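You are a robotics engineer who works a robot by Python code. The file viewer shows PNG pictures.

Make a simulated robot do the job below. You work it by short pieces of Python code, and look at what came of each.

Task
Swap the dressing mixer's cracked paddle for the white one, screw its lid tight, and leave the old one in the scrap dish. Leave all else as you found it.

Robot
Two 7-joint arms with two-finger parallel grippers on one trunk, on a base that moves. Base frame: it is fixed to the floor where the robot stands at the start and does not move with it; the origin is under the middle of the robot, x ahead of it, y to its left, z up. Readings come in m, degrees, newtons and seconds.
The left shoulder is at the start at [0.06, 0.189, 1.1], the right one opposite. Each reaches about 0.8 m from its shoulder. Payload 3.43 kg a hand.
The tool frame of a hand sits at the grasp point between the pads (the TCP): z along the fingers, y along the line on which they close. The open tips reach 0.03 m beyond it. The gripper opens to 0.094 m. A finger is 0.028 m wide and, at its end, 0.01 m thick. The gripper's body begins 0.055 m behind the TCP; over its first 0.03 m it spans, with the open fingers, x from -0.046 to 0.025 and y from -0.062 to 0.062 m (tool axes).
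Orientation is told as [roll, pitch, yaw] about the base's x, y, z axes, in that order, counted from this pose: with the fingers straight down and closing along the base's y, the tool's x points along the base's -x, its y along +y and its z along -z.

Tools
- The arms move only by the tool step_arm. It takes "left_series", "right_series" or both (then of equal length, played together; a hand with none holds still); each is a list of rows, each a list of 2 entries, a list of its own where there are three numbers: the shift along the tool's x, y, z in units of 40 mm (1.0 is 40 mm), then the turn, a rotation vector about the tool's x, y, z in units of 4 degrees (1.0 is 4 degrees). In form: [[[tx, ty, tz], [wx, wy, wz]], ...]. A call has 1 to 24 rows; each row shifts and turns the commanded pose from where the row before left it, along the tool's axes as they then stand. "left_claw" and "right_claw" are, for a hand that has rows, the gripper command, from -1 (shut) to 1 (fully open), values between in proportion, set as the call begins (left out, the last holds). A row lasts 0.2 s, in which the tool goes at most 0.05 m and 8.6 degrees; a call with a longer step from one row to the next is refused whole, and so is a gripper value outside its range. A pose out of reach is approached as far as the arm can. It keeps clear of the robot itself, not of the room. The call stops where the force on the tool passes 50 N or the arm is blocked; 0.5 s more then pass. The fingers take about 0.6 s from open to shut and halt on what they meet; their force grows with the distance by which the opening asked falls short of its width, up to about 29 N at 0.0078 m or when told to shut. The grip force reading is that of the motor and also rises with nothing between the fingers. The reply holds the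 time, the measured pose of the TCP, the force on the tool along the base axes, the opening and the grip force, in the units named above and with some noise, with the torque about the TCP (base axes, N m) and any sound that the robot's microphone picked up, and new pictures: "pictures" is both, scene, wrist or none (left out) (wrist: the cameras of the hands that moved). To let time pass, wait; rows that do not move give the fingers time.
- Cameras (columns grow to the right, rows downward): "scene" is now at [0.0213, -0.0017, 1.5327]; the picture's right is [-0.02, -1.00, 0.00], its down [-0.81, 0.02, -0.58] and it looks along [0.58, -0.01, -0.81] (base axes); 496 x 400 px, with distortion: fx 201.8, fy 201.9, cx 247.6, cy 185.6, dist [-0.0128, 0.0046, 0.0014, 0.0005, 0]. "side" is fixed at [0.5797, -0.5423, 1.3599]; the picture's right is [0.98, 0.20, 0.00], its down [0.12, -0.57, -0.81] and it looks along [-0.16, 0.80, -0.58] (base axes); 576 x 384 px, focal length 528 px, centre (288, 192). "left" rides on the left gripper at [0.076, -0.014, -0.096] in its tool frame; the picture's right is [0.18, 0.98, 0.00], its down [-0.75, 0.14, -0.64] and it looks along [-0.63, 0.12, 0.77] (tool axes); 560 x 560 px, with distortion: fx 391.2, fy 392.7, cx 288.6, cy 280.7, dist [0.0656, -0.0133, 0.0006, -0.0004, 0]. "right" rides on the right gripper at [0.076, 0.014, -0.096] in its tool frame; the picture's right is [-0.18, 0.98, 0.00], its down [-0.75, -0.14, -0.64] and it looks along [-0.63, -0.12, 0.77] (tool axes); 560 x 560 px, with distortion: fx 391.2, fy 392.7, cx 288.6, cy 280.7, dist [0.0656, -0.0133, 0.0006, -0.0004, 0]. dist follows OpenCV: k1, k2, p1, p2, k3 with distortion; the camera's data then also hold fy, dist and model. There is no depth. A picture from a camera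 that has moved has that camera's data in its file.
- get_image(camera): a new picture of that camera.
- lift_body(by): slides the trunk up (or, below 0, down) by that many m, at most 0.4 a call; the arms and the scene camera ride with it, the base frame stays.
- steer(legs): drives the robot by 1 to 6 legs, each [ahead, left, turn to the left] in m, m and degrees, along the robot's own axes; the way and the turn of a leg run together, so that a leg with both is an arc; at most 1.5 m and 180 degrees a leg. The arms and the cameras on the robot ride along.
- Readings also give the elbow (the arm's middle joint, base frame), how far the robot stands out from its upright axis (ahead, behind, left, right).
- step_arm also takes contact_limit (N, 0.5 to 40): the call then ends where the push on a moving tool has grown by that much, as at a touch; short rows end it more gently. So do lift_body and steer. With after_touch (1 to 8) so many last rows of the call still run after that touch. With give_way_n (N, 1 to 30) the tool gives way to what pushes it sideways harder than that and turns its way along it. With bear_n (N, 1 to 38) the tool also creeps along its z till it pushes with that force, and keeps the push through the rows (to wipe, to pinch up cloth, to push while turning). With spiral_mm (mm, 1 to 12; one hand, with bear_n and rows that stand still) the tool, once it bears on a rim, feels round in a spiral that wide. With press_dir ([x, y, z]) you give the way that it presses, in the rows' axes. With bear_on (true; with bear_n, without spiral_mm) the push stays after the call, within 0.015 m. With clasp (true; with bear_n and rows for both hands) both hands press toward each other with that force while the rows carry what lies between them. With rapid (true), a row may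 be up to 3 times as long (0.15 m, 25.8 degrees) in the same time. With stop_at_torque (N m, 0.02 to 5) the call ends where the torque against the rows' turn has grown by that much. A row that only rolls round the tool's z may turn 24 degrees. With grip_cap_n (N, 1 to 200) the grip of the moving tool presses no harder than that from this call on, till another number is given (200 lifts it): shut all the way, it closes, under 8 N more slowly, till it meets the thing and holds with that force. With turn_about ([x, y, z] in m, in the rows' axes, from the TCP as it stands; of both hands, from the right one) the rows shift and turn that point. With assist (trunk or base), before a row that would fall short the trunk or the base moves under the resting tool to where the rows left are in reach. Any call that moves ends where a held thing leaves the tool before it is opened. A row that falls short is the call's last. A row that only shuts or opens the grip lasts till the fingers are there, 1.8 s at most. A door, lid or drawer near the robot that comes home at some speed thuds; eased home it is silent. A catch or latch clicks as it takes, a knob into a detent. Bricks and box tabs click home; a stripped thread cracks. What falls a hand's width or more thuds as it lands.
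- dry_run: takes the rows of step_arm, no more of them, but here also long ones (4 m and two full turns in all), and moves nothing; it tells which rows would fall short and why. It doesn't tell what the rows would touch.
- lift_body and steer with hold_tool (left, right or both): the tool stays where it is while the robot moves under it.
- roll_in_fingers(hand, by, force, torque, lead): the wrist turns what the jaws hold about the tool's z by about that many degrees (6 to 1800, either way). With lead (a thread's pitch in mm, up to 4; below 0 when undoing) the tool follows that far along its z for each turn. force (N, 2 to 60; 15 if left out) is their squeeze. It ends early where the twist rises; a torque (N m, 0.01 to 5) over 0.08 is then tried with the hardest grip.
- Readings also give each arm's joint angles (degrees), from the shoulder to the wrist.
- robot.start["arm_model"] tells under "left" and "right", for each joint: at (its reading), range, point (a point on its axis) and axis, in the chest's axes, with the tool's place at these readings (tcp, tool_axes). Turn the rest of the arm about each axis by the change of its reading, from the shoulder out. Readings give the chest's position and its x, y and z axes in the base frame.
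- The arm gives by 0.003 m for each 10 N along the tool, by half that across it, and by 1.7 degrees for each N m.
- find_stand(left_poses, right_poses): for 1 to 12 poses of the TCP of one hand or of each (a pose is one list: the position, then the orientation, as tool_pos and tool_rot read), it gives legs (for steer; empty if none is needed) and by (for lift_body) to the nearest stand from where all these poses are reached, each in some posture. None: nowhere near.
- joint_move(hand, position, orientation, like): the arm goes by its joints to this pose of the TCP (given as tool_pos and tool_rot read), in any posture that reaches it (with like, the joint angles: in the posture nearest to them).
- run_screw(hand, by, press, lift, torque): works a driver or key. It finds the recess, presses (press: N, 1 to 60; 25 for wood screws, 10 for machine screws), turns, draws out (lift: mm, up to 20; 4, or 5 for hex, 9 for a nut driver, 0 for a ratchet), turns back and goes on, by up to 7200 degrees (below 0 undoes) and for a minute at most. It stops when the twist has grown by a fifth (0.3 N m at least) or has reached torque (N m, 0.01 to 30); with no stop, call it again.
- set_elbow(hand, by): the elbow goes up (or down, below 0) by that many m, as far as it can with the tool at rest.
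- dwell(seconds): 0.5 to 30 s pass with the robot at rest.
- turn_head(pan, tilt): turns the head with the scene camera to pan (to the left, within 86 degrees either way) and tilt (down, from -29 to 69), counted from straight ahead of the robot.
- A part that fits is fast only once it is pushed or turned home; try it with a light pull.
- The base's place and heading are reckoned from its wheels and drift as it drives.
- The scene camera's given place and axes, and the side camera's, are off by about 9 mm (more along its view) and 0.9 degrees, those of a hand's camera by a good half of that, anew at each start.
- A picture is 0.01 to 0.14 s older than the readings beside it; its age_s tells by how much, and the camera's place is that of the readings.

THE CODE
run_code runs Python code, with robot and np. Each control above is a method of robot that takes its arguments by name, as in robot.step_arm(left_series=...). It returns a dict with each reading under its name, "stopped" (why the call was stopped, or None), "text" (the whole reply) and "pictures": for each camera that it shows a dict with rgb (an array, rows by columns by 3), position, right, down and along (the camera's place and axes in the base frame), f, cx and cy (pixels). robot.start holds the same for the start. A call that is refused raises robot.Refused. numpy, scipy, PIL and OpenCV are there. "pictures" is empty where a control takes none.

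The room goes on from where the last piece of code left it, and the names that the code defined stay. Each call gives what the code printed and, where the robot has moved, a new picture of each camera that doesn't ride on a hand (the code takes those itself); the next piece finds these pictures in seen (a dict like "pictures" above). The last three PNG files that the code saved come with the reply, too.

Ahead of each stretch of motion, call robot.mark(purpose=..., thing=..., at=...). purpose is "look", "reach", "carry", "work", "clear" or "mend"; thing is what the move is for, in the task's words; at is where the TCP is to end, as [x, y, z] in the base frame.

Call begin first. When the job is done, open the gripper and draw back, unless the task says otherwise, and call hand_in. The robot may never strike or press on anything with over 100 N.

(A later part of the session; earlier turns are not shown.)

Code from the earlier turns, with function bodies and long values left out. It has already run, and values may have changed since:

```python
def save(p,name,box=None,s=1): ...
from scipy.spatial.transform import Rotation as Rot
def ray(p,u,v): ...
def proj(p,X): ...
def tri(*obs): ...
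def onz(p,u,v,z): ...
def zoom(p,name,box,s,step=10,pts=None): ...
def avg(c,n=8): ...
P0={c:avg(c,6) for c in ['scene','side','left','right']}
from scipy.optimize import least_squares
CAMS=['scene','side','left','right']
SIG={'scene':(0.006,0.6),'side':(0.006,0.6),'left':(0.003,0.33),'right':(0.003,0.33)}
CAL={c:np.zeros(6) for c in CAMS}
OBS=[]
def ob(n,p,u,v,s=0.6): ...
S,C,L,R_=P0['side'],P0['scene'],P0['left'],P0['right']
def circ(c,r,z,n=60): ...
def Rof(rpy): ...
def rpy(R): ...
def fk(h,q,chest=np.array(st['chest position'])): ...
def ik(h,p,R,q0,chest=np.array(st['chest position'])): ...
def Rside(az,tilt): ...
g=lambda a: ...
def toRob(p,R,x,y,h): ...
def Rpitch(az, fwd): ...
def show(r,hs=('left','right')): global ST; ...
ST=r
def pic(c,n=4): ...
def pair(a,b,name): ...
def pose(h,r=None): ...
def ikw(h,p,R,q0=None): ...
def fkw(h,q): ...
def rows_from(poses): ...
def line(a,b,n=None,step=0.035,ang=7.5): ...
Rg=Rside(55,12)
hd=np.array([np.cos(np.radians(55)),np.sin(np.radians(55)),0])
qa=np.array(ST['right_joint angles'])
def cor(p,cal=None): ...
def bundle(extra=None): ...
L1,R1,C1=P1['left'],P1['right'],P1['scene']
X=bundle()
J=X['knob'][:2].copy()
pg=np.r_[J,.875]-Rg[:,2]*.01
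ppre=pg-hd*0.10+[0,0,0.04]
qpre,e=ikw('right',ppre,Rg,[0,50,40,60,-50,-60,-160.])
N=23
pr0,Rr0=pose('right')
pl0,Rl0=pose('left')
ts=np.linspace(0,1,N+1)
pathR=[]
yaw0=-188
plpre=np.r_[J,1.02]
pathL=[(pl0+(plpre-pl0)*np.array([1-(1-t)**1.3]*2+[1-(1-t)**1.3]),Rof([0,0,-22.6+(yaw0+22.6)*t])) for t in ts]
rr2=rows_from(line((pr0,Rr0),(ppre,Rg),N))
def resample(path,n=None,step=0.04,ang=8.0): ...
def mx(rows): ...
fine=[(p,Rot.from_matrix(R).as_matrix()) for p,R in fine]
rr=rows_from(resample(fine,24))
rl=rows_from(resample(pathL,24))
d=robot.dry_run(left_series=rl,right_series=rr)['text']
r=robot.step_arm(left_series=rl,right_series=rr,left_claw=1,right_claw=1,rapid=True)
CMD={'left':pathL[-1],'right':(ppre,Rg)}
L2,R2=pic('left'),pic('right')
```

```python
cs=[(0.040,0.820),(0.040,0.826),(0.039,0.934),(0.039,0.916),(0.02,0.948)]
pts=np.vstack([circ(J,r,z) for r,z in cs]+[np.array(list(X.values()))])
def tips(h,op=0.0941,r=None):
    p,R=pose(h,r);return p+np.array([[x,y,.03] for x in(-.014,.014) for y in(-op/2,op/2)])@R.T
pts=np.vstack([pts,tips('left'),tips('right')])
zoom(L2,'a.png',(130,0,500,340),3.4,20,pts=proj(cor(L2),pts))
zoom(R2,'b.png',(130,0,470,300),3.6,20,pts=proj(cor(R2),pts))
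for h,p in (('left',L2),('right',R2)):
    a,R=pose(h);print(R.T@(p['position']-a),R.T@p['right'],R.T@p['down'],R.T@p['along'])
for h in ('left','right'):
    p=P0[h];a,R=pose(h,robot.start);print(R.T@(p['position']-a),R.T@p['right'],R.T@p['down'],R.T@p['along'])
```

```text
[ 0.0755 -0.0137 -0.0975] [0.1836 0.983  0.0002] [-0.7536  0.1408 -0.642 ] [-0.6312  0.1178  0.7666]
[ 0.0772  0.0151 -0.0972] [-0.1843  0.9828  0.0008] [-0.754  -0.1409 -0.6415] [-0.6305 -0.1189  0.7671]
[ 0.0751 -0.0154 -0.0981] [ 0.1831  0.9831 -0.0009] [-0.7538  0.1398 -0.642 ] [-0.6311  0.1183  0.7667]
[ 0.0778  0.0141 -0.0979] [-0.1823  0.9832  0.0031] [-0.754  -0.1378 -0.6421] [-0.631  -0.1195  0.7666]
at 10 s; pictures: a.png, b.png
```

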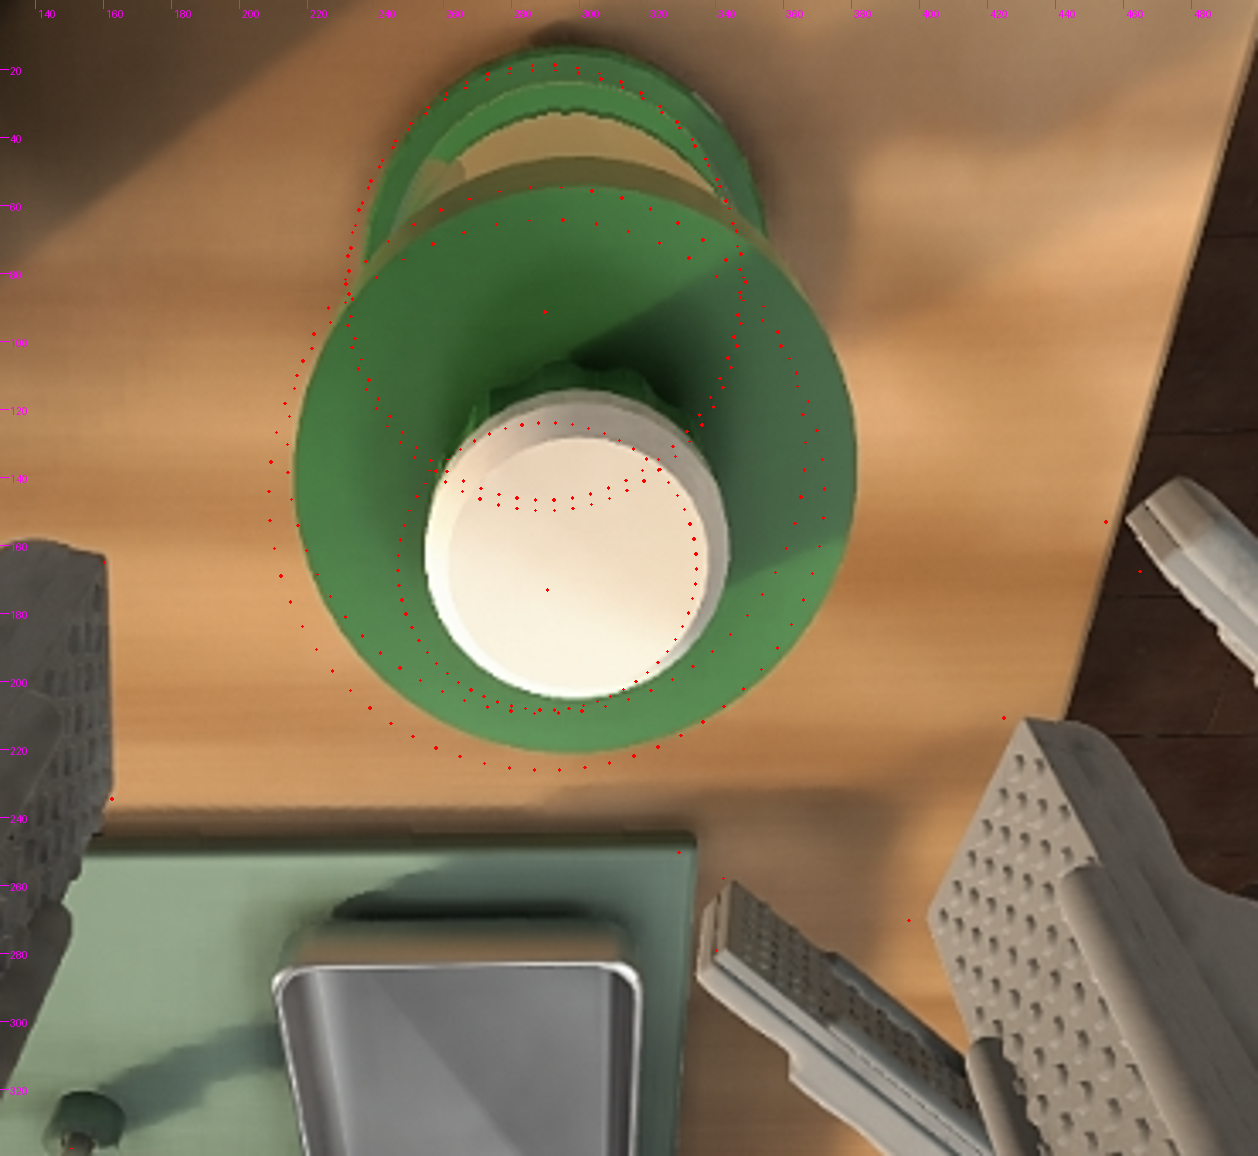

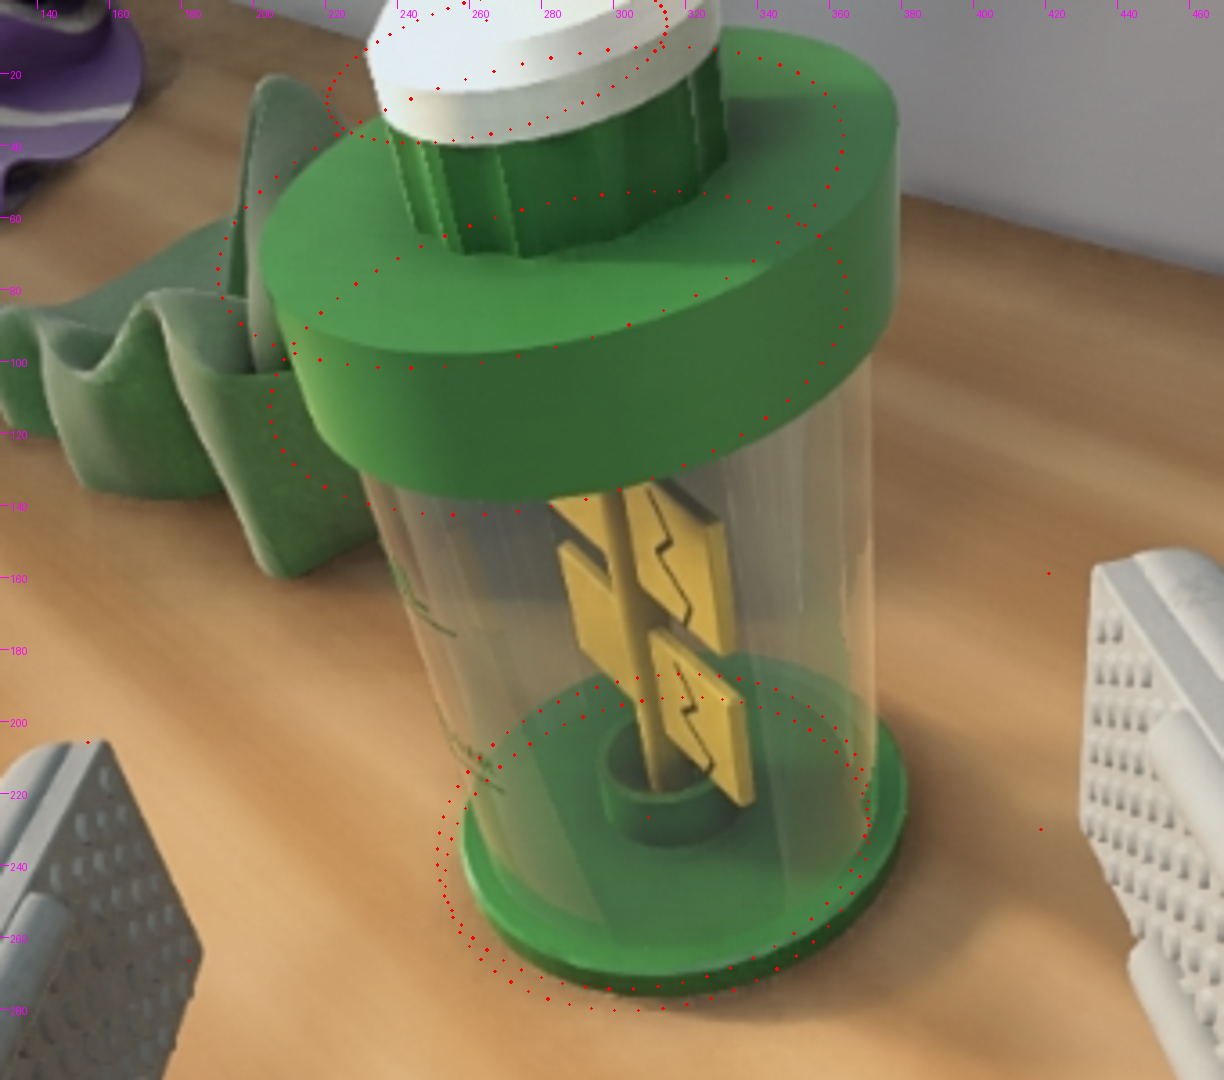

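```python
from scipy.ndimage import map_coordinates, gaussian_filter
def toolcam(h,lst):
    Q=[]
    for p,r in lst:
        a,R=pose(h,r);Q.append([R.T@(p['position']-a),R.T@p['right'],R.T@p['down'],R.T@p['along']])
    Q=np.mean(Q,0);q=dict(lst[-1][0]);q.pop('old',None);q['position'],q['right'],q['down'],q['along']=Q;return q
r1={'left_tool_pos':[0.4634,0.0844,1.228],'left_tool_rot':[0,.2,-22.6],'right_tool_pos':[0.2905,-0.1959,1.1917],'right_tool_rot':[.1,.1,-22.4]}
r2=ST
HL={'left':[(L,robot.start),(L1,r1),(L2,r2)],'right':[(R_,robot.start),(R1,r1),(R2,r2)]}
TC={h:toolcam(h,HL[h]) for h in HL};print(TC['left']['position'],TC['right']['position'])
TIP={'left':[(1,-1,160.7,163),(-1,-1,163,232),(1,1,432,210.8),(-1,1,402.5,269)],'right':[(1,-1,159,205.5),(-1,-1,185.5,264),(1,1,433.5,157.5),(-1,1,429.5,227)]}
def z2p(pts,box,s): return [(x/s+box[0]-.5,y/s+box[1]-.5) for x,y in pts]
EDG=[('lt',L2,z2p([(293,470),(310,570),(370,668),(470,734),(570,752),(700,724),(800,635),(857,460),(820,322),(700,215),(575,186),(440,220)],(130,0),3.4)),
('lb',L2,z2p([(575,157),(480,175),(670,175)],(130,0),3.4)),
('bb',L2,z2p([(567,46),(450,82),(690,86)],(130,0),3.4)),
('lt',R2,z2p([(262,265),(320,333),(450,353),(600,331),(750,275),(860,195),(898,115),(850,52),(760,28),(340,152),(290,198)],(130,0),3.6)),
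('lb',R2,z2p([(360,470),(430,495),(520,499),(650,479),(780,428),(870,355)],(130,0),3.6)),
('bb',R2,z2p([(520,957),(580,987),(660,996),(760,976),(850,918)],(130,0),3.6)),
('lt',L1,z2p([(77,495),(110,590),(200,660),(290,676),(400,638),(460,560),(270,348)],(195,155),6)),
('lb',L1,z2p([(280,299),(180,322),(390,335)],(195,155),6)),
('bb',L1,z2p([(310,86),(200,130),(440,138)],(195,155),6)),
('lt',S,z2p([(215,250),(250,180),(330,130),(690,215),(730,305),(670,400),(510,438),(350,405),(260,345)],(360,205),8)),
('lb',S,z2p([(260,437),(380,508),(520,528),(640,502)],(360,205),8)),
('bb',S,z2p([(180,842),(280,922),(430,955),(560,915),(620,850)],(360,205),8))]
ob('knob',L2,299.5,167,1);ob('C',L2,334,249,1.2)
def bundle2(extra=None,nx=0,x_extra=()):
    global G,PE
    names=sorted(set(o[0] for o in OBS))
    X0=[tri(*[(cor(p),u,v) for n,p,u,v,s in OBS if n==m])[0] for m in names]
    pics={id(p):p for p in [o[1] for o in OBS]+[e[1] for e in EDG] if p['cam']!='side'};ids=list(pics)
    gk=list(G)
    x0=np.concatenate([np.concatenate([CAL[c] for c in CAMS]),CAL['drift'],[G[k] for k in gk],np.zeros(3*len(ids)),np.ravel(X0)])
    def un(x):
        cal={c:x[6*i:6*i+6] for i,c in enumerate(CAMS)};cal['drift']=x[24:27];k=27+len(gk)
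        return cal,dict(zip(gk,x[27:k])),dict(zip(ids,x[k:k+3*len(ids)].reshape(-1,3))),dict(zip(names,x[k+3*len(ids):].reshape(-1,3)))
    def f(x):
        cal,g,pe,X=un(x);r=[];cc={}
        def cp(p):
            if id(p) not in cc:
                q=cor(p,cal);q['position']=q['position']+pe.get(id(p),0);cc[id(p)]=q
            return cc[id(p)]
        for n,p,u,v,s in OBS: r+=list((proj(cp(p),X[n])[0]-[u,v])/s)
        for c in CAMS: r+=list(cal[c][:3]/SIG[c][0])+list(cal[c][3:]/SIG[c][1])
        for i in ids: r+=list(pe[i]/0.0006)
        r+=list(cal['drift']/[.004,.004,.7])
        r+=[(X[a][2]-X['A'][2])/0.0005 for a in 'BCD']
        r+=list((X['knob']-X['base'])[:2]/0.0005)
        r+=[(X['T'][2]-g['bbz'])/.001]
        for n,p,uv in EDG:
            q=cp(p)
            for u,v in uv:
                o,d=ray(q,u,v);t=(g[n+'z']-o[2])/d[2];w=(o+d*t)[:2]-X['knob'][:2]
                r.append((np.linalg.norm(w)-g[n[0]+'r'])/(1.0*t/q['f']))
        for h in TIP:
            q=cor(TC[h],cal)
            for a,b,u,v in TIP[h]: r+=list((proj(q,np.array([a*g['w'],b*g['o'],g['tz']])+[g[h+k] for k in 'xyz'])[0]-[u,v])/1.0)
            r+=[g[h+k]/.0004 for k in 'xyz']
        r+=[(g['w']-.014)/.001,(g['o']-.047)/.001,(g['tz']-.03)/.001]
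        return np.array(r)
    s=least_squares(f,x0,x_scale='jac')
    cal,G,PE,X=un(s.x);CAL.update(cal)
    print('cost',s.cost,len(s.fun))
    for c in cal: print(c,cal[c].round(4))
    for n in names: print(n,X[n].round(4))
    print({k:round(v,4) for k,v in G.items()});print([ (pics[i]['cam'],PE[i].round(4)) for i in ids])
    return X
G=dict(ltz=.935,lbz=.917,bbz=.82,lr=.039,br=.04,w=.014,o=.047,tz=.03,leftx=0,lefty=0,leftz=0,rightx=0,righty=0,rightz=0)
X=bundle2()
```

```text
[ 0.076  -0.0146 -0.0974] [ 0.0772  0.0146 -0.097 ]
cost 31.94150262793261 225
scene [-0.0049 -0.0006 -0.0072 -0.1169 -0.851  -0.065 ]
side [-0.001  -0.0021 -0.0046  0.0619 -0.3896  0.2473]
left [-0.0013 -0.0006  0.0001 -0.2294 -0.1929 -0.1369]
right [-0.0016  0.0029  0.0017 -0.0692 -0.4806  0.0861]
drift [0.0017 0.0004 0.4507]
A [0.2912 0.1678 0.8298]
B [0.4897 0.1805 0.8299]
C [ 0.5049 -0.0561  0.8297]
D [ 0.3074 -0.0687  0.8298]
T [ 0.2582 -0.1652  0.8217]
base [ 0.6354 -0.0138  0.8272]
knob [ 0.6355 -0.0138  0.9529]
ptop [0.3945 0.1205 0.9436]
sock [0.3944 0.1201 0.8425]
{'ltz': np.float64(0.9342), 'lbz': np.float64(0.9162), 'bbz': np.float64(0.822), 'lr': np.float64(0.0391), 'br': np.float64(0.0403), 'w': np.float64(0.0137), 'o': np.float64(0.0481), 'tz': np.float64(0.029), 'leftx': np.float64(0.0), 'lefty': np.float64(-0.0), 'leftz': np.float64(0.0), 'rightx': np.float64(-0.0002), 'righty': np.float64(-0.0), 'rightz': np.float64(-0.0002)}
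[('scene', array([-0.0001,  0.    ,  0.0001])), ('left', array([-0.0002, -0.0003, -0.0001])), ('right', array([0.0003, 0.0004, 0.0002])), ('left', array([0.0004, 0.    , 0.0004])), ('right', array([-0.0001, -0.    , -0.    ])), ('scene', array([0.0001, 0.    , 0.    ])), ('left', array([ 0.0002, -0.    , -0.0003])), ('right', array([-0.0006, -0.    , -0.0002]))]
at 10 s; pictures: none, as the robot has not moved
```

```python
J=X['knob'][:2].copy()
def campose(h):
    p=robot.get_image(camera=h)['pictures'][h];t=TC[h]
    M=np.stack([p['right'],p['down'],p['along']],1);T=np.stack([t['right'],t['down'],t['along']],1)
    R=Rot.from_matrix(M@T.T).as_matrix();return p['position']-R@t['position'],R
def cps():
    for h in ('left','right'):
        p,R=campose(h);print('  cam-derived',h,p.round(4),rpy(R).round(2),' cmd',CMD[h][0].round(4),rpy(CMD[h][1]).round(2))
cps()
CMD={h:campose(h) for h in CMD}
pg=np.r_[J,.867]-Rg[:,2]*.008
p0,R0r=CMD['right']
path=[CMD['right'],(pg-hd*.065+[0,0,.02],Rg),(pg-hd*.035+[0,0,.005],Rg),(pg-hd*.012,Rg),(pg,Rg)]
path=resample(path[:4],6)+[(pg-hd*.004,Rg),(pg,Rg)]
rows=rows_from(path);d=robot.dry_run(right_series=rows);print(d['text'],d.keys())
assert d['text'].startswith('every')
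robot.mark(purpose='reach',thing='dressing mixer jar',at=pg.tolist())
r=robot.step_arm(right_series=rows);show(r,['right']);CMD['right']=(pg,Rg);cps()
L3,R3=pic('left'),pic('right')
pts=np.vstack([circ(J,r_,z) for r_,z in [(.0403,.822),(.0391,.9342),(.0391,.9162)]])
pair(zoom(L3,None,(0,0,560,420),1.6,40,pts=proj(cor(L3),pts)),zoom(R3,None,(0,0,560,420),1.6,40,pts=proj(cor(R3),pts)),'a.png')
```

```text
cam-derived left [ 0.6316 -0.0115  1.0218] [  0.09  -0.07 172.14]  cmd [ 0.6333 -0.0109  1.02  ] [  0.   0. 172.]
  cam-derived right [ 0.5703 -0.1013  0.9166] [  -0.47   77.95 -125.44]  cmd [ 0.5703 -0.1009  0.9171] [   0.   78. -125.]
every row is in reach dict_keys(['stopped', 'text', 'every row is in reach', 'pictures'])
t 12.8 stopped: None
  right [0.6297, -0.021, 0.8673] [-0.6, 77.8, -125.7] F [0.3, -0.4, 0.5] M [0.03, 0.02, -0.02] open 0.0941 g 0.0 q [-17.0, 109.8, 10.6, 15.5, -76.8, -61.0, -136.2]
  * right joints allow a turn about the tool's z of [80.0, -20.0]
  cam-derived left [ 0.6316 -0.011   1.0219] [  0.11  -0.08 172.15]  cmd [ 0.6316 -0.0115  1.0218] [  0.09  -0.07 172.14]
  cam-derived right [ 0.6302 -0.022   0.868 ] [  -0.94   77.89 -126.01]  cmd [ 0.631  -0.0202  0.8687] [   0.   78. -125.]
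at 13 s; pictures: scene, side, a.png
```

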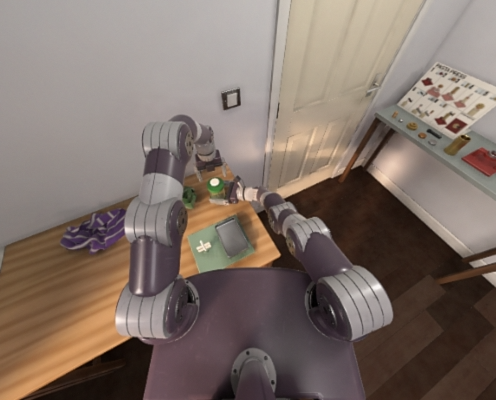

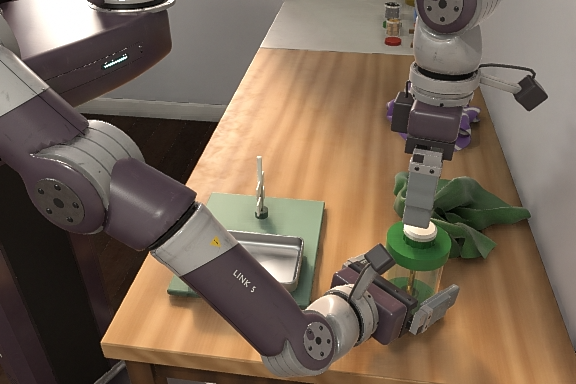

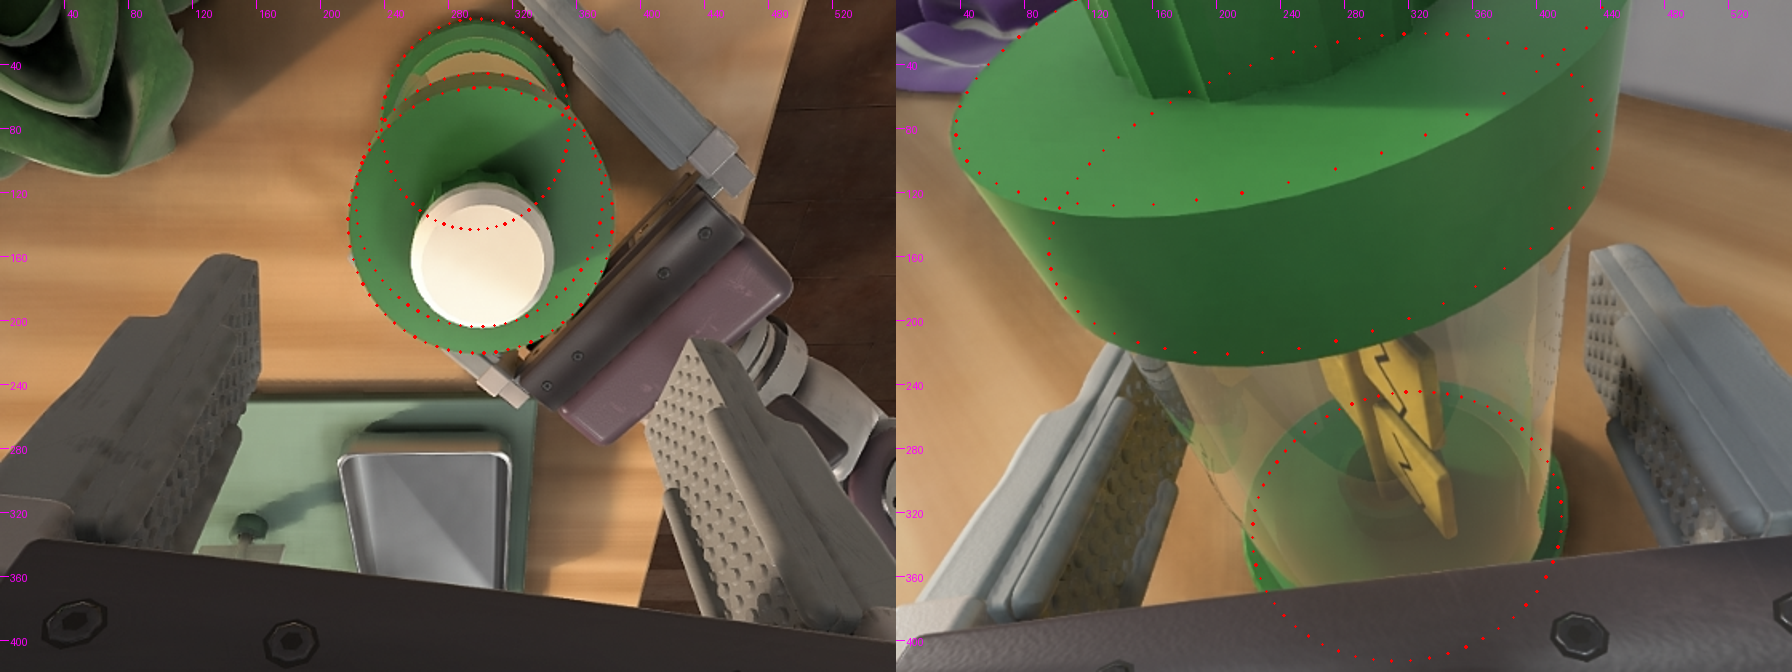

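```python
Z=[[0,0,0],[0,0,0]]
r3=ST
robot.mark(purpose='reach',thing='dressing mixer jar',at=pg.tolist())
r=robot.step_arm(right_series=[Z],right_claw=-1);show(r);r4=r;cps()
L4,R4=pic('left'),pic('right')
HL['left']+=[(L3,r3),(L4,r4)];HL['right']+=[(R3,r3),(R4,r4)]
TC={h:toolcam(h,HL[h]) for h in HL};print(TC['left']['position'],TC['right']['position'])
print([x['left_tool_pos'] for x in (r2,r3,r4)])
pair(zoom(L4,None,(200,0,400,240),4,20,pts=proj(cor(L2),pts)),zoom(R4,None,(0,0,560,420),1.6,40,pts=proj(cor(R4),pts)),'a.png')
```

```text
t 13.7 stopped: None
  left [0.6322, -0.0106, 1.0218] [0.1, -0.1, 172.2] F [0.0, 0.3, -0.4] M [0.05, 0.01, 0.03] open 0.0941 g 0.1 q [-3.4, 56.2, 0.4, 77.4, 0.2, 45.9, -162.1]
  right [0.6296, -0.021, 0.8678] [1.1, 78.0, -124.0] F [0.1, -0.2, 0.6] M [-0.01, -0.03, -0.01] open 0.0737 g 28.9 q [-17.0, 108.7, 12.0, 15.5, -76.3, -60.9, -137.0]
  * left_mean force [-0.01, -0.06, -0.12]
  * right_mean force [-0.08, -0.54, 0.41]
  * right joints allow a turn about the tool's z of [80.0, -20.0]
  cam-derived left [ 0.6316 -0.0113  1.0218] [  0.1   -0.08 172.14]  cmd [ 0.6316 -0.0115  1.0218] [  0.09  -0.07 172.14]
  cam-derived right [ 0.6303 -0.0227  0.8678] [   0.77   77.88 -124.43]  cmd [ 0.631  -0.0202  0.8687] [   0.   78. -125.]
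[ 0.0758 -0.0143 -0.0974] [ 0.0773  0.0151 -0.0974]
[[0.6321, -0.0108, 1.0218], [0.6322, -0.0104, 1.0218], [0.6322, -0.0106, 1.0218]]
at 14 s; pictures: scene, side, a.png
```

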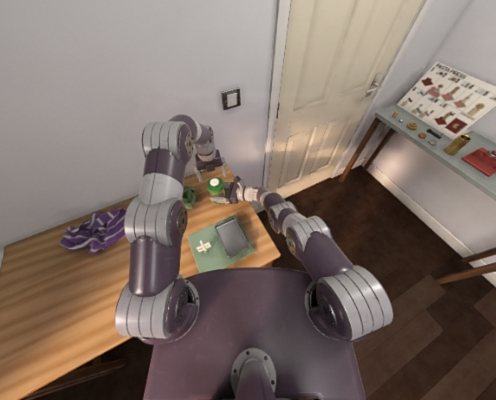

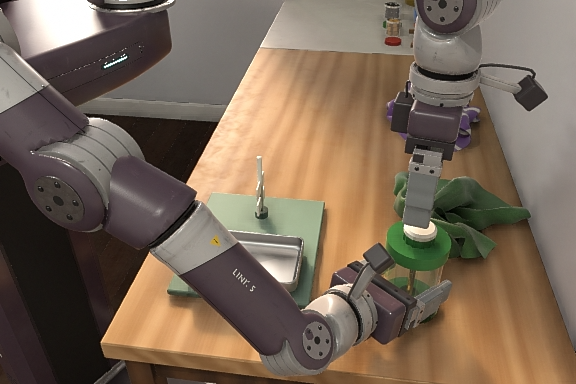

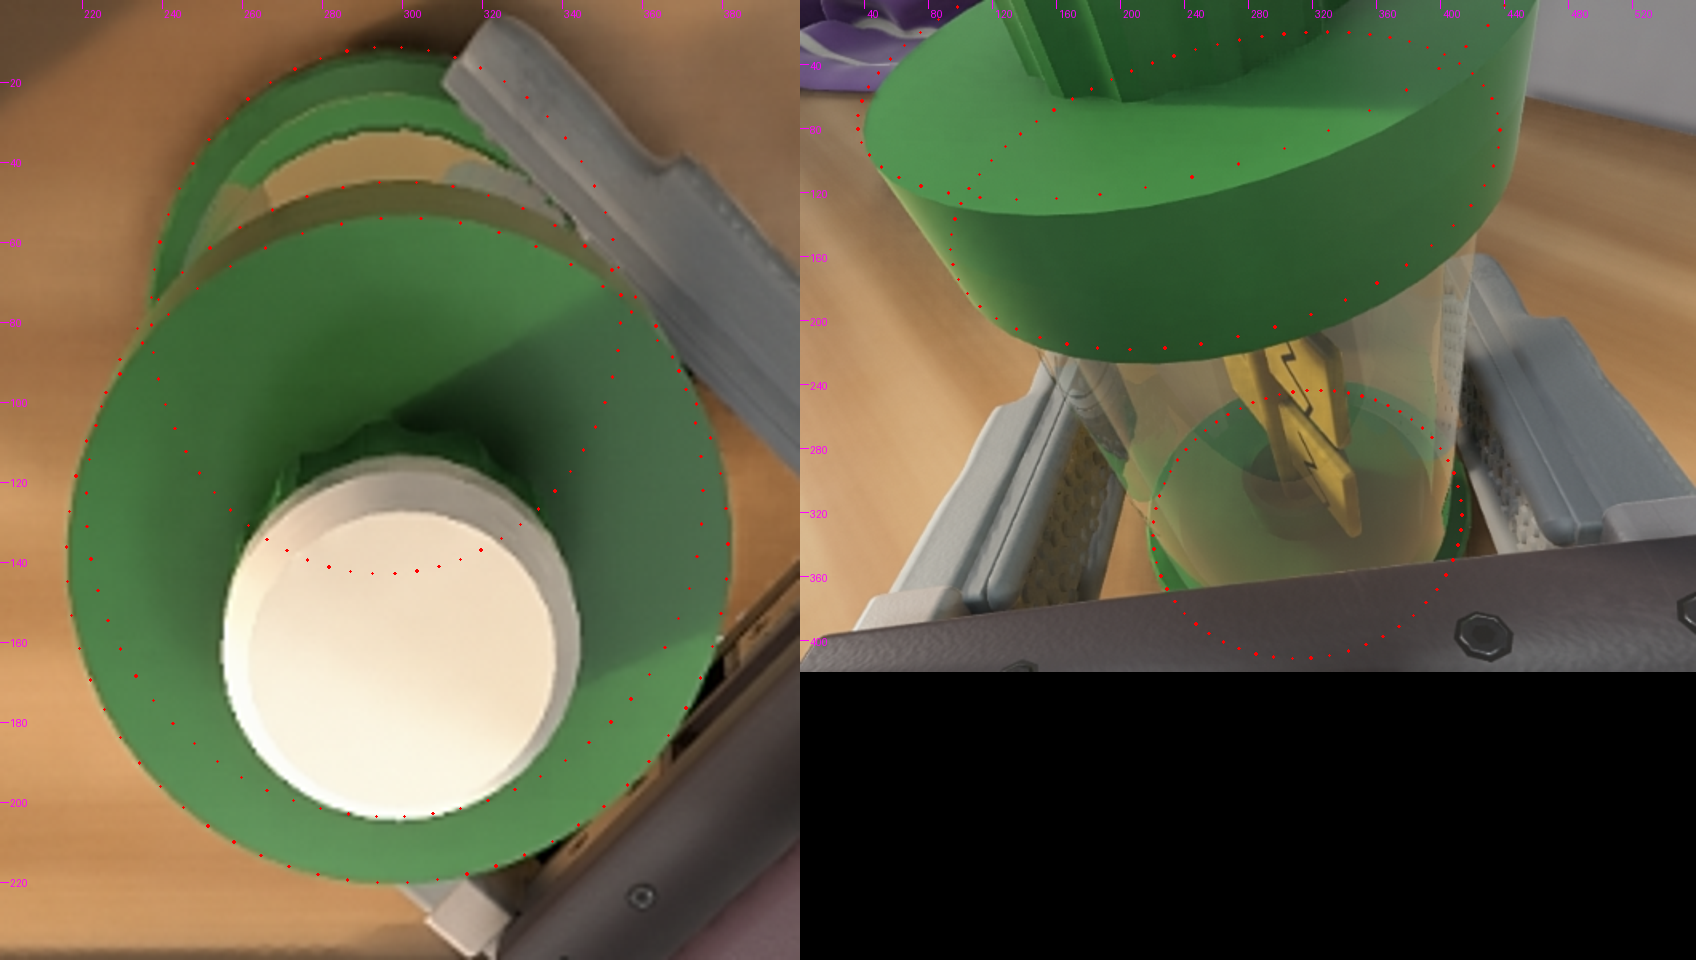

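```python
CMD['left']=campose('left');print(CMD['left'][0])
def mv(h,targets,n=None,step=0.035,ang=7.5,ease=True,claw=None,check=True,**kw):
    path=[CMD[h]]+[(np.array(p,float),R) for p,R in targets]
    path=resample(path,n,step,ang)
    if ease:
        a,b=path[-2],path[-1];l=line(a,b,4);path=path[:-1]+[l[3],l[4]]
    rows=rows_from(path)
    if check:
        d=robot.dry_run(**{h+'_series':rows})
        if not d['text'].startswith('every'): print(d['text']);raise RuntimeError('reach')
    if claw is not None: kw[h+'_claw']=claw
    r=robot.step_arm(**{h+'_series':rows},**kw);CMD[h]=path[-1];show(r,[h]);return r
Jg=np.array([.6357,-.014])
robot.mark(purpose='reach',thing='mixer lid',at=[*Jg,.9485])
r=mv('left',[(np.r_[Jg,.995],Rof([0,0,172])),(np.r_[Jg,.9485],Rof([0,0,172]))],step=.02);cps()
L5,R5=pic('left'),pic('right');r5=r
pair(zoom(L5,None,(0,0,560,420),1.6,40,pts=proj(cor(L5),pts)),zoom(R5,None,(0,0,560,420),1.6,40),'a.png')
```

```text
[ 0.6319 -0.011   1.0218]
t 15.1 stopped: None
  left [0.6361, -0.0126, 0.9472] [0.1, -0.1, 172.2] F [0.5, -0.8, -0.6] M [0.01, 0.0, 0.02] open 0.0941 g 0.0 q [-3.4, 65.8, 2.4, 71.0, 0.2, 40.7, -162.1]
  * left joints allow a turn about the tool's z of [10.0, -330.0]
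  cam-derived left [ 0.638  -0.0121  0.9478] [  0.14  -0.1  172.21]  cmd [ 0.6357 -0.014   0.9485] [  0.   0. 172.]
  cam-derived right [ 0.6299 -0.0217  0.8676] [   0.75   77.87 -124.37]  cmd [ 0.631  -0.0202  0.8687] [   0.   78. -125.]
at 15 s; pictures: scene, side, a.png
```

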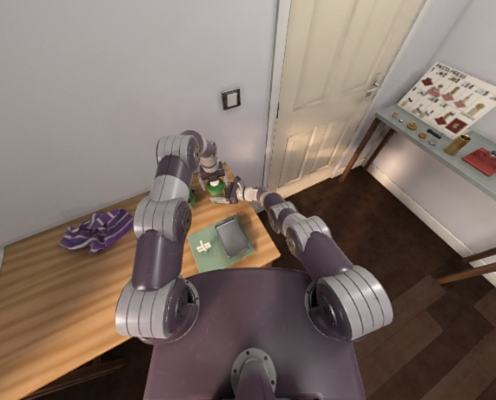

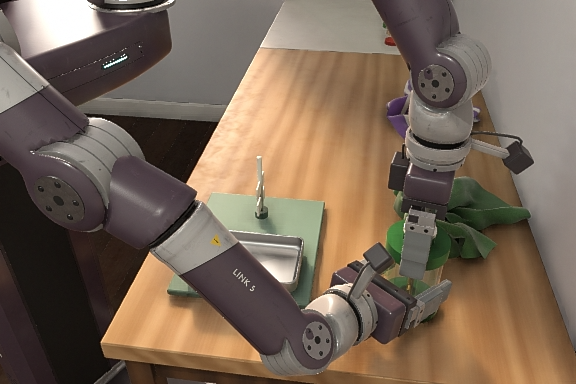

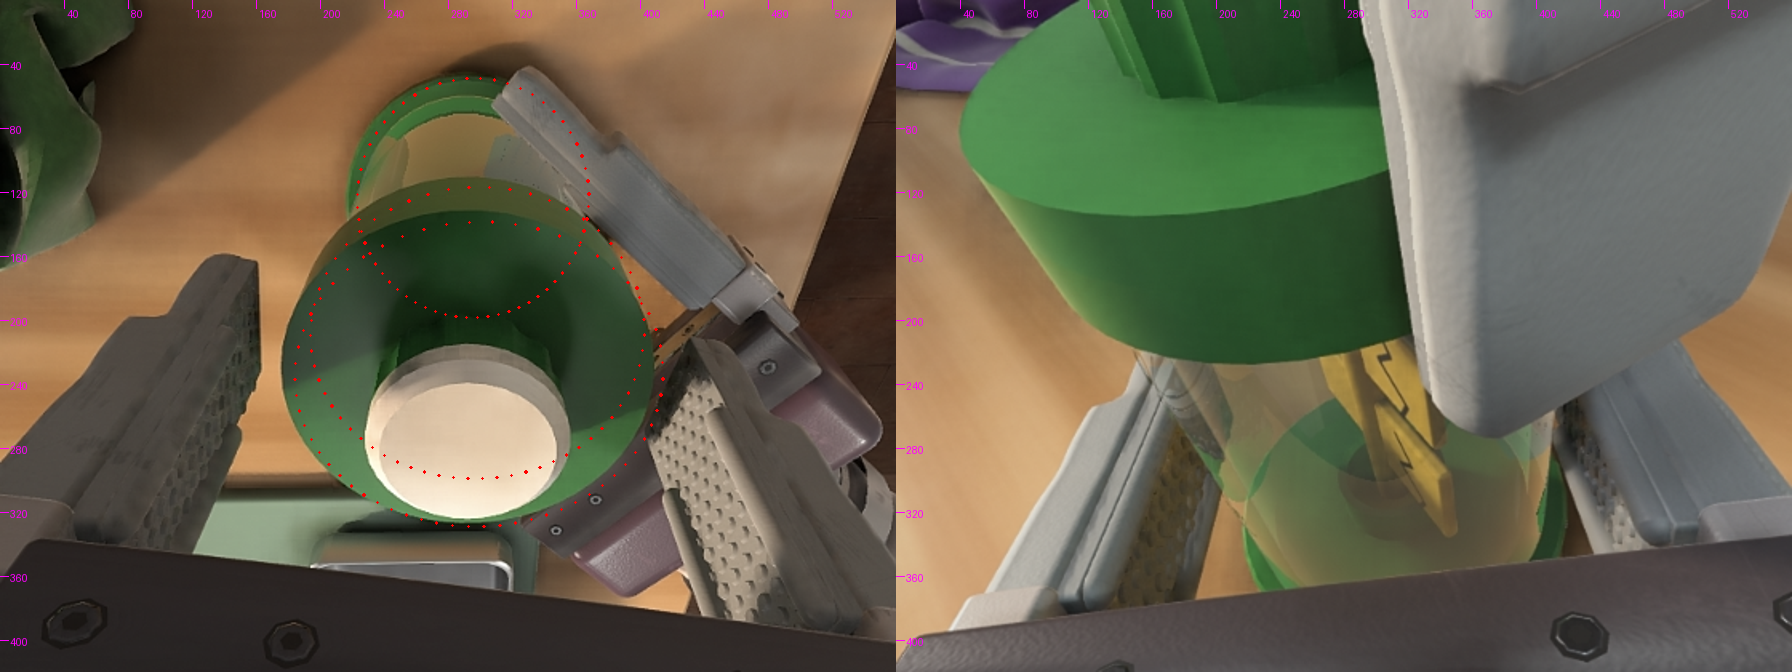

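```python
def fitcirc(q,sets,x0,r):
    # sets: list of (dz, uv list); circle centre (x,y,z+dz), radius r
    def f(x):
        o=[]
        for dz,uv in sets:
            for u,v in uv: o.append(np.linalg.norm(_onz(q,u,v,x[2]+dz)[:2]-x[:2])-r)
        return np.array(o)*1000
    s=least_squares(f,x0);return s.x.round(4),np.abs(s.fun).max().round(2)
def _onz(p,u,v,z):
    o,d=ray(p,u,v);return o+d*(z-o[2])/d[2]
def snap(img,uv,cen,rad=3):
    g=[gaussian_filter(img[...,k].astype(float),.7) for k in range(3)];out=[]
    for u,v in uv:
        n=np.array([u,v])-cen;n/=np.linalg.norm(n);s=np.arange(-rad,rad+.01,.1)
        val=np.stack([map_coordinates(c,[v+n[1]*s,u+n[0]*s],order=3) for c in g],1)
        i=np.argmax(np.linalg.norm(np.gradient(val,axis=0),axis=1));out.append((u+n[0]*s[i],v+n[1]*s[i]))
    return out
top=snap(L5['rgb'],z2p([(282,365),(295,430),(335,483),(560,500),(630,440),(650,360),(590,252),(470,209),(350,250)],(0,0),1.6),np.array([292,228]))
bot=snap(L5['rgb'],z2p([(468,177),(400,191),(535,189),(340,230)],(0,0),1.6),np.array([292,215]))
q=cor(TC['left']);c,e=fitcirc(q,[(0,top),(.018,bot)],[0,0,.013],.0391);print(c,e)
zoom(L5,'a.png',(130,80,470,350),3.4,20,pts=np.vstack([proj(q,np.vstack([circ(c,.0391,c[2]),circ(c,.0391,c[2]+.018)]))]))
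```

```text
[-0.0006 -0.0007  0.013 ] 0.06
at 15 s; pictures: a.png
```

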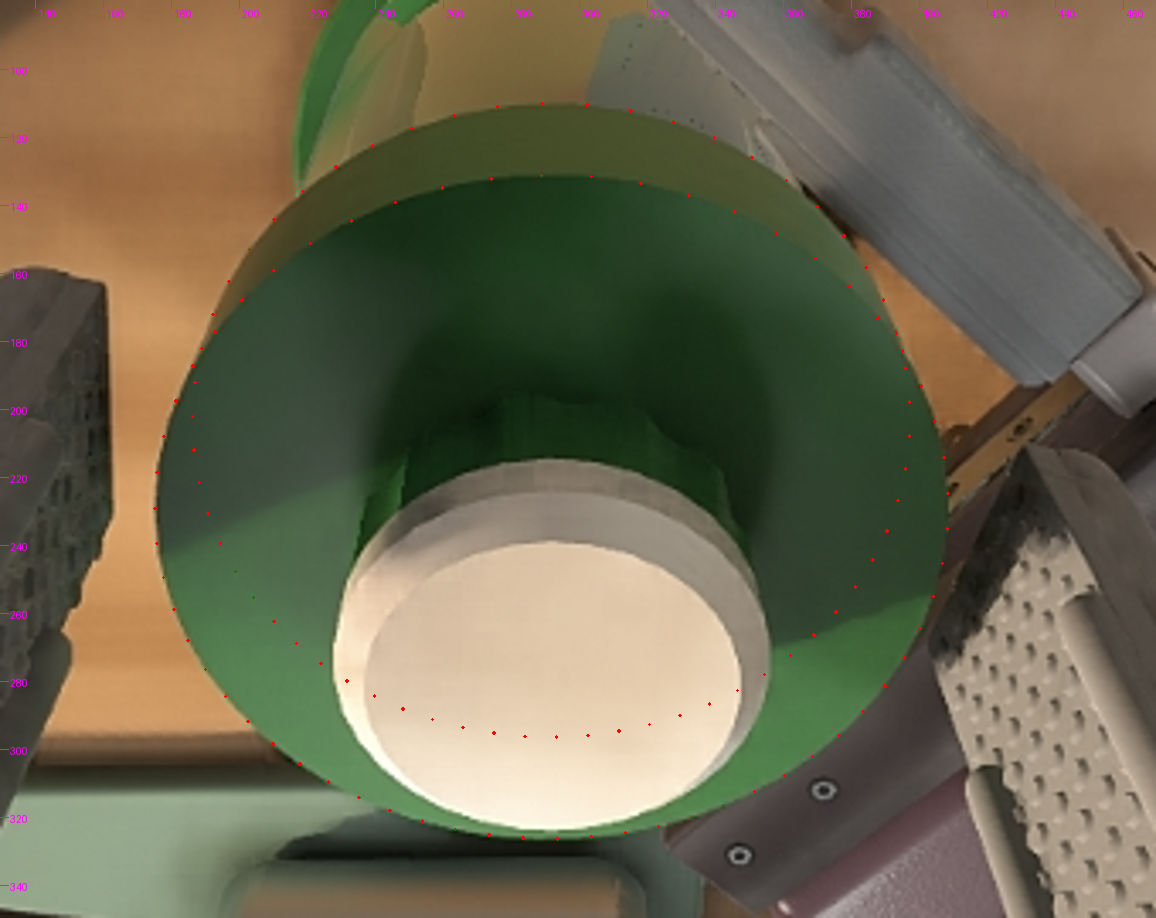

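```python
robot.mark(purpose='reach',thing='mixer lid',at=[.6356,-.012,.9487])
r=robot.step_arm(left_series=[[[-.0005/.04,-.0006/.04,-.0015/.04],[0,0,0]],Z,Z],left_claw=-1);show(r)
LID0=pose('left');L6=pic('left')
def twist(deg,lead,n=None,**kw):
    # deg>0: anticlockwise seen from above; lead mm per turn
    n=n or int(np.ceil(abs(deg)/8));d=deg/n
    r=robot.step_arm(left_series=[[[0,0,-lead*1e-3*d/360/.04],[0,0,-d/4]]]*n,**kw);show(r);return r
robot.mark(purpose='work',thing='mixer lid',at=[.6356,-.012,.952])
r=twist(96,3,stop_at_torque=1.8)
L7,R7=pic('left'),pic('right')
pair(zoom(L6,None,(100,40,480,380),1.6,40),zoom(L7,None,(100,40,480,380),1.6,40),'a.png');zoom(R7,'b.png',(0,0,560,420),1.6,40)
```

```text
t 16.8 stopped: None
  left [0.6367, -0.0126, 0.948] [-0.2, 0.2, 172.2] F [-0.6, 0.3, -1.0] M [-0.01, -0.03, 0.01] open 0.0782 g 29.1 q [-3.6, 65.2, 2.7, 71.7, -0.3, 40.0, -161.5]
  right [0.6301, -0.0201, 0.8683] [0.5, 78.0, -124.3] F [-0.4, -0.8, 0.4] M [0.03, 0.06, 0.02] open 0.0737 g 29.2 q [-17.0, 108.6, 12.0, 15.6, -76.4, -61.0, -136.8]
  * left_mean force [-0.53, -0.25, -0.09]
  * right_mean force [0.41, 0.02, 0.2]
  * left joints allow a turn about the tool's z of [10.0, -330.0]
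t 19.5 stopped: None
  left [0.636, -0.0124, 0.9494] [-0.2, 0.2, -92.0] F [0.3, 0.7, -2.8] M [0.04, 0.08, -0.05] open 0.0782 g 29.1 q [-3.6, 64.6, 4.2, 70.3, -0.3, 41.0, -65.7]
  right [0.6299, -0.0203, 0.8684] [1.2, 78.0, -123.7] F [0.3, -1.0, 2.6] M [0.0, -0.03, 0.07] open 0.0737 g 28.7 q [-17.0, 108.7, 12.0, 15.5, -76.4, -61.1, -137.0]
  * left joints allow a turn about the tool's z of [100.0, -230.0]
at 19 s; pictures: scene, side, a.png, b.png
```

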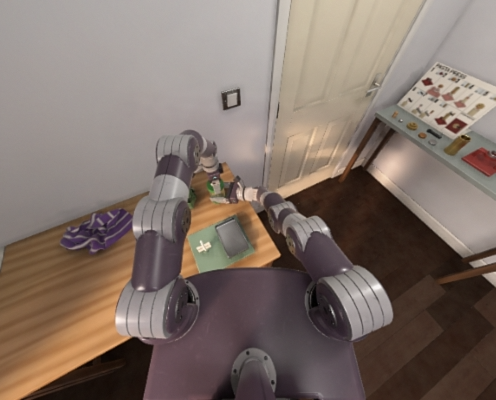

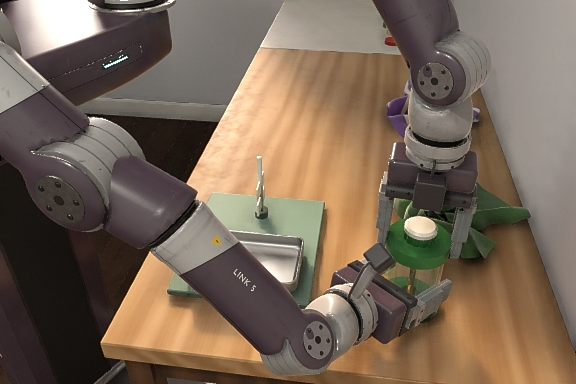

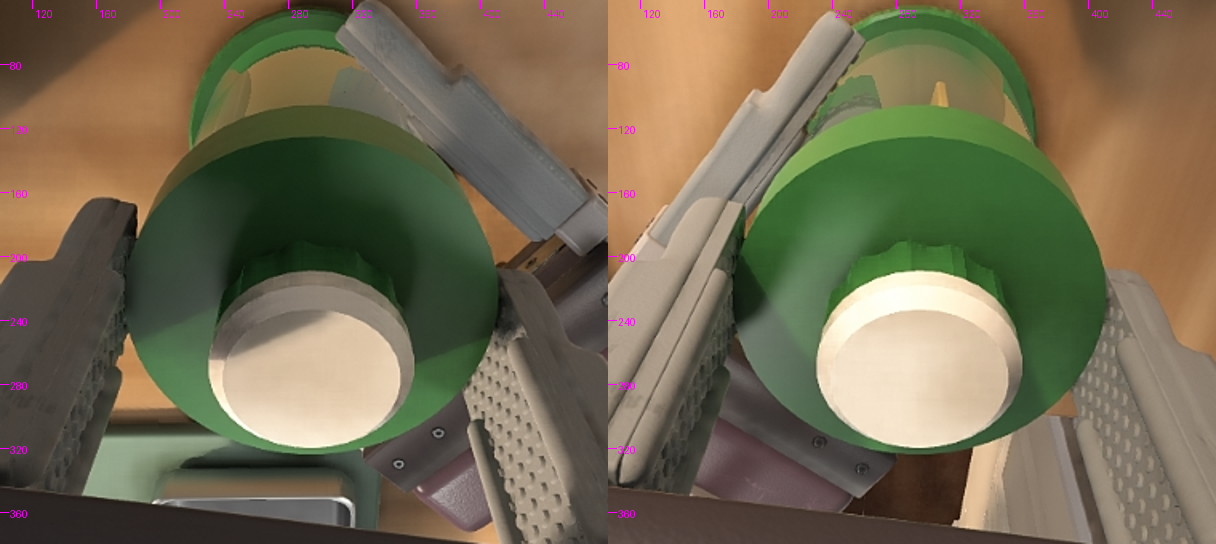

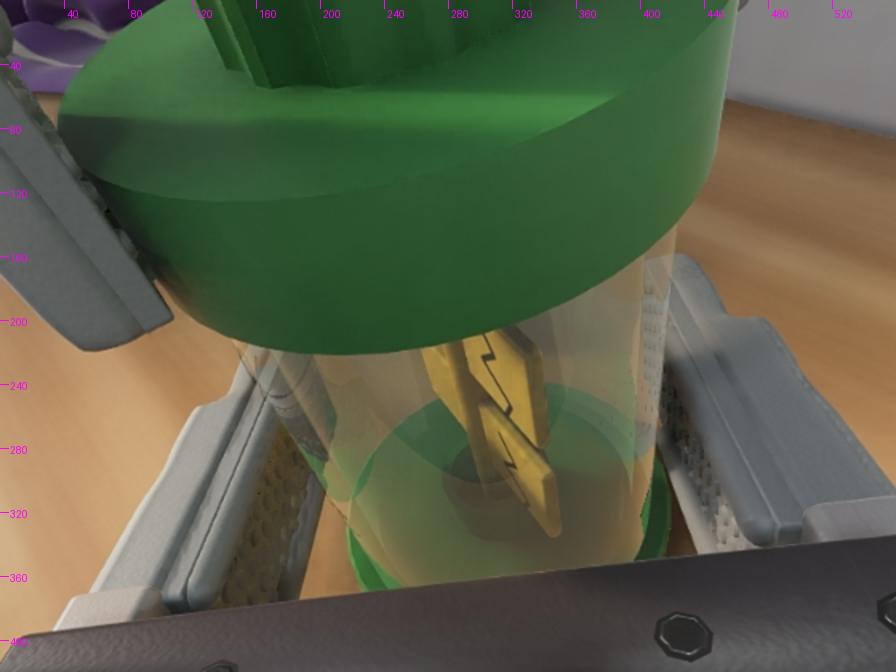

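```python
r=twist(200,2.8,n=24,stop_at_torque=1.0);print([l for l in r['text'].split('\n') if 'sound' in l or 'hear' in l])
L7,R7=pic('left'),pic('right')
pair(zoom(L7,None,(100,0,480,380),1.6,40),zoom(R7,None,(0,0,560,420),1.6,40),'a.png')
```

```text
t 24.6 stopped: None
  left [0.6375, -0.0129, 0.9525] [0.2, 0.2, 108.0] F [-1.7, -1.9, -5.0] M [-0.01, 0.08, -0.04] open 0.0782 g 29.0 q [-3.4, 62.8, 7.3, 68.5, 0.2, 41.3, 133.7]
  right [0.6301, -0.0201, 0.8683] [1.1, 77.9, -123.8] F [1.6, 0.7, 2.1] M [-0.02, -0.02, 0.07] open 0.0737 g 29.4 q [-17.1, 108.6, 12.0, 15.6, -76.5, -61.0, -136.9]
  * left joints allow a turn about the tool's z of [300.0, -30.0]
[]
at 25 s; pictures: scene, side, a.png
```

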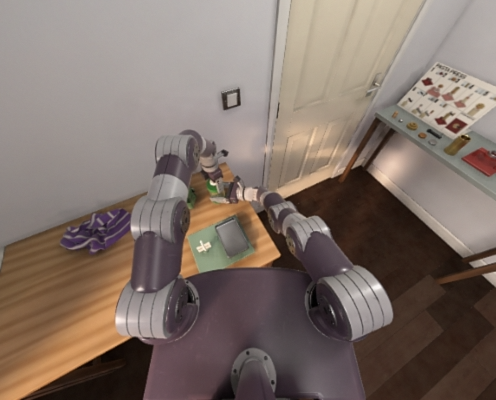

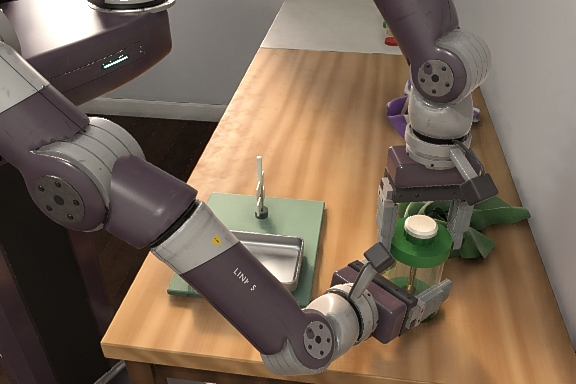

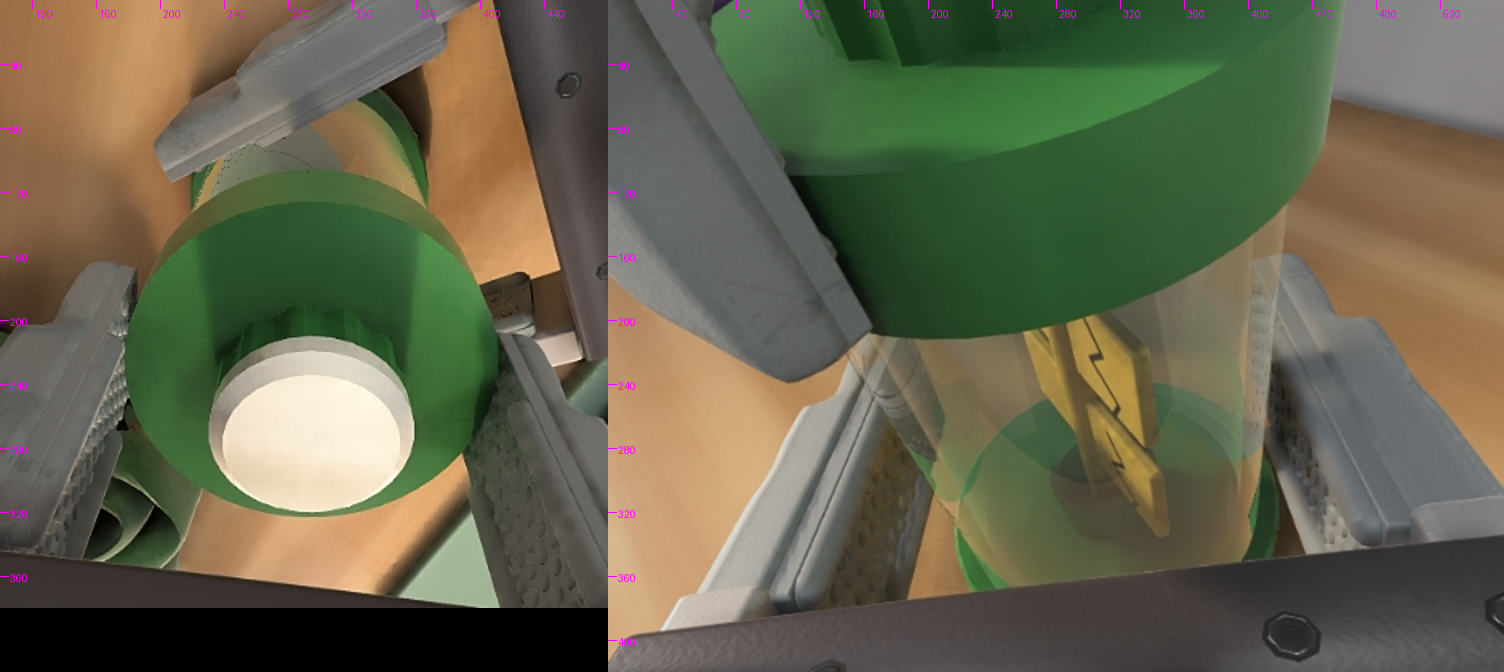

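```python
r=robot.step_arm(left_series=[[[0,0,-.00003/.04],[0,0,-2]]]*4+[Z,Z]);show(r)
R8=pic('right')
pair(zoom(R7,None,(0,0,560,420),1.4,40),zoom(R8,None,(0,0,560,420),1.4,40),'a.png')
```

```text
t 25.8 stopped: None
  left [0.6373, -0.0129, 0.953] [0.2, 0.1, 140.0] F [-2.1, -1.2, -4.4] M [-0.04, 0.14, -0.08] open 0.0782 g 28.7 q [-3.4, 62.3, 7.9, 68.5, 0.2, 41.0, 165.7]
  right [0.6301, -0.0201, 0.8684] [1.9, 77.9, -123.1] F [0.8, 2.0, 2.2] M [-0.07, -0.03, 0.07] open 0.0737 g 28.9 q [-17.1, 108.6, 12.0, 15.6, -76.5, -60.9, -137.0]
  * left_mean force [-0.71, -1.48, -5.52]
  * right_mean force [1.37, 1.24, 2.04]
  * left joints allow a turn about the tool's z of [330.0, 0.0]
at 26 s; pictures: scene, side, a.png
```

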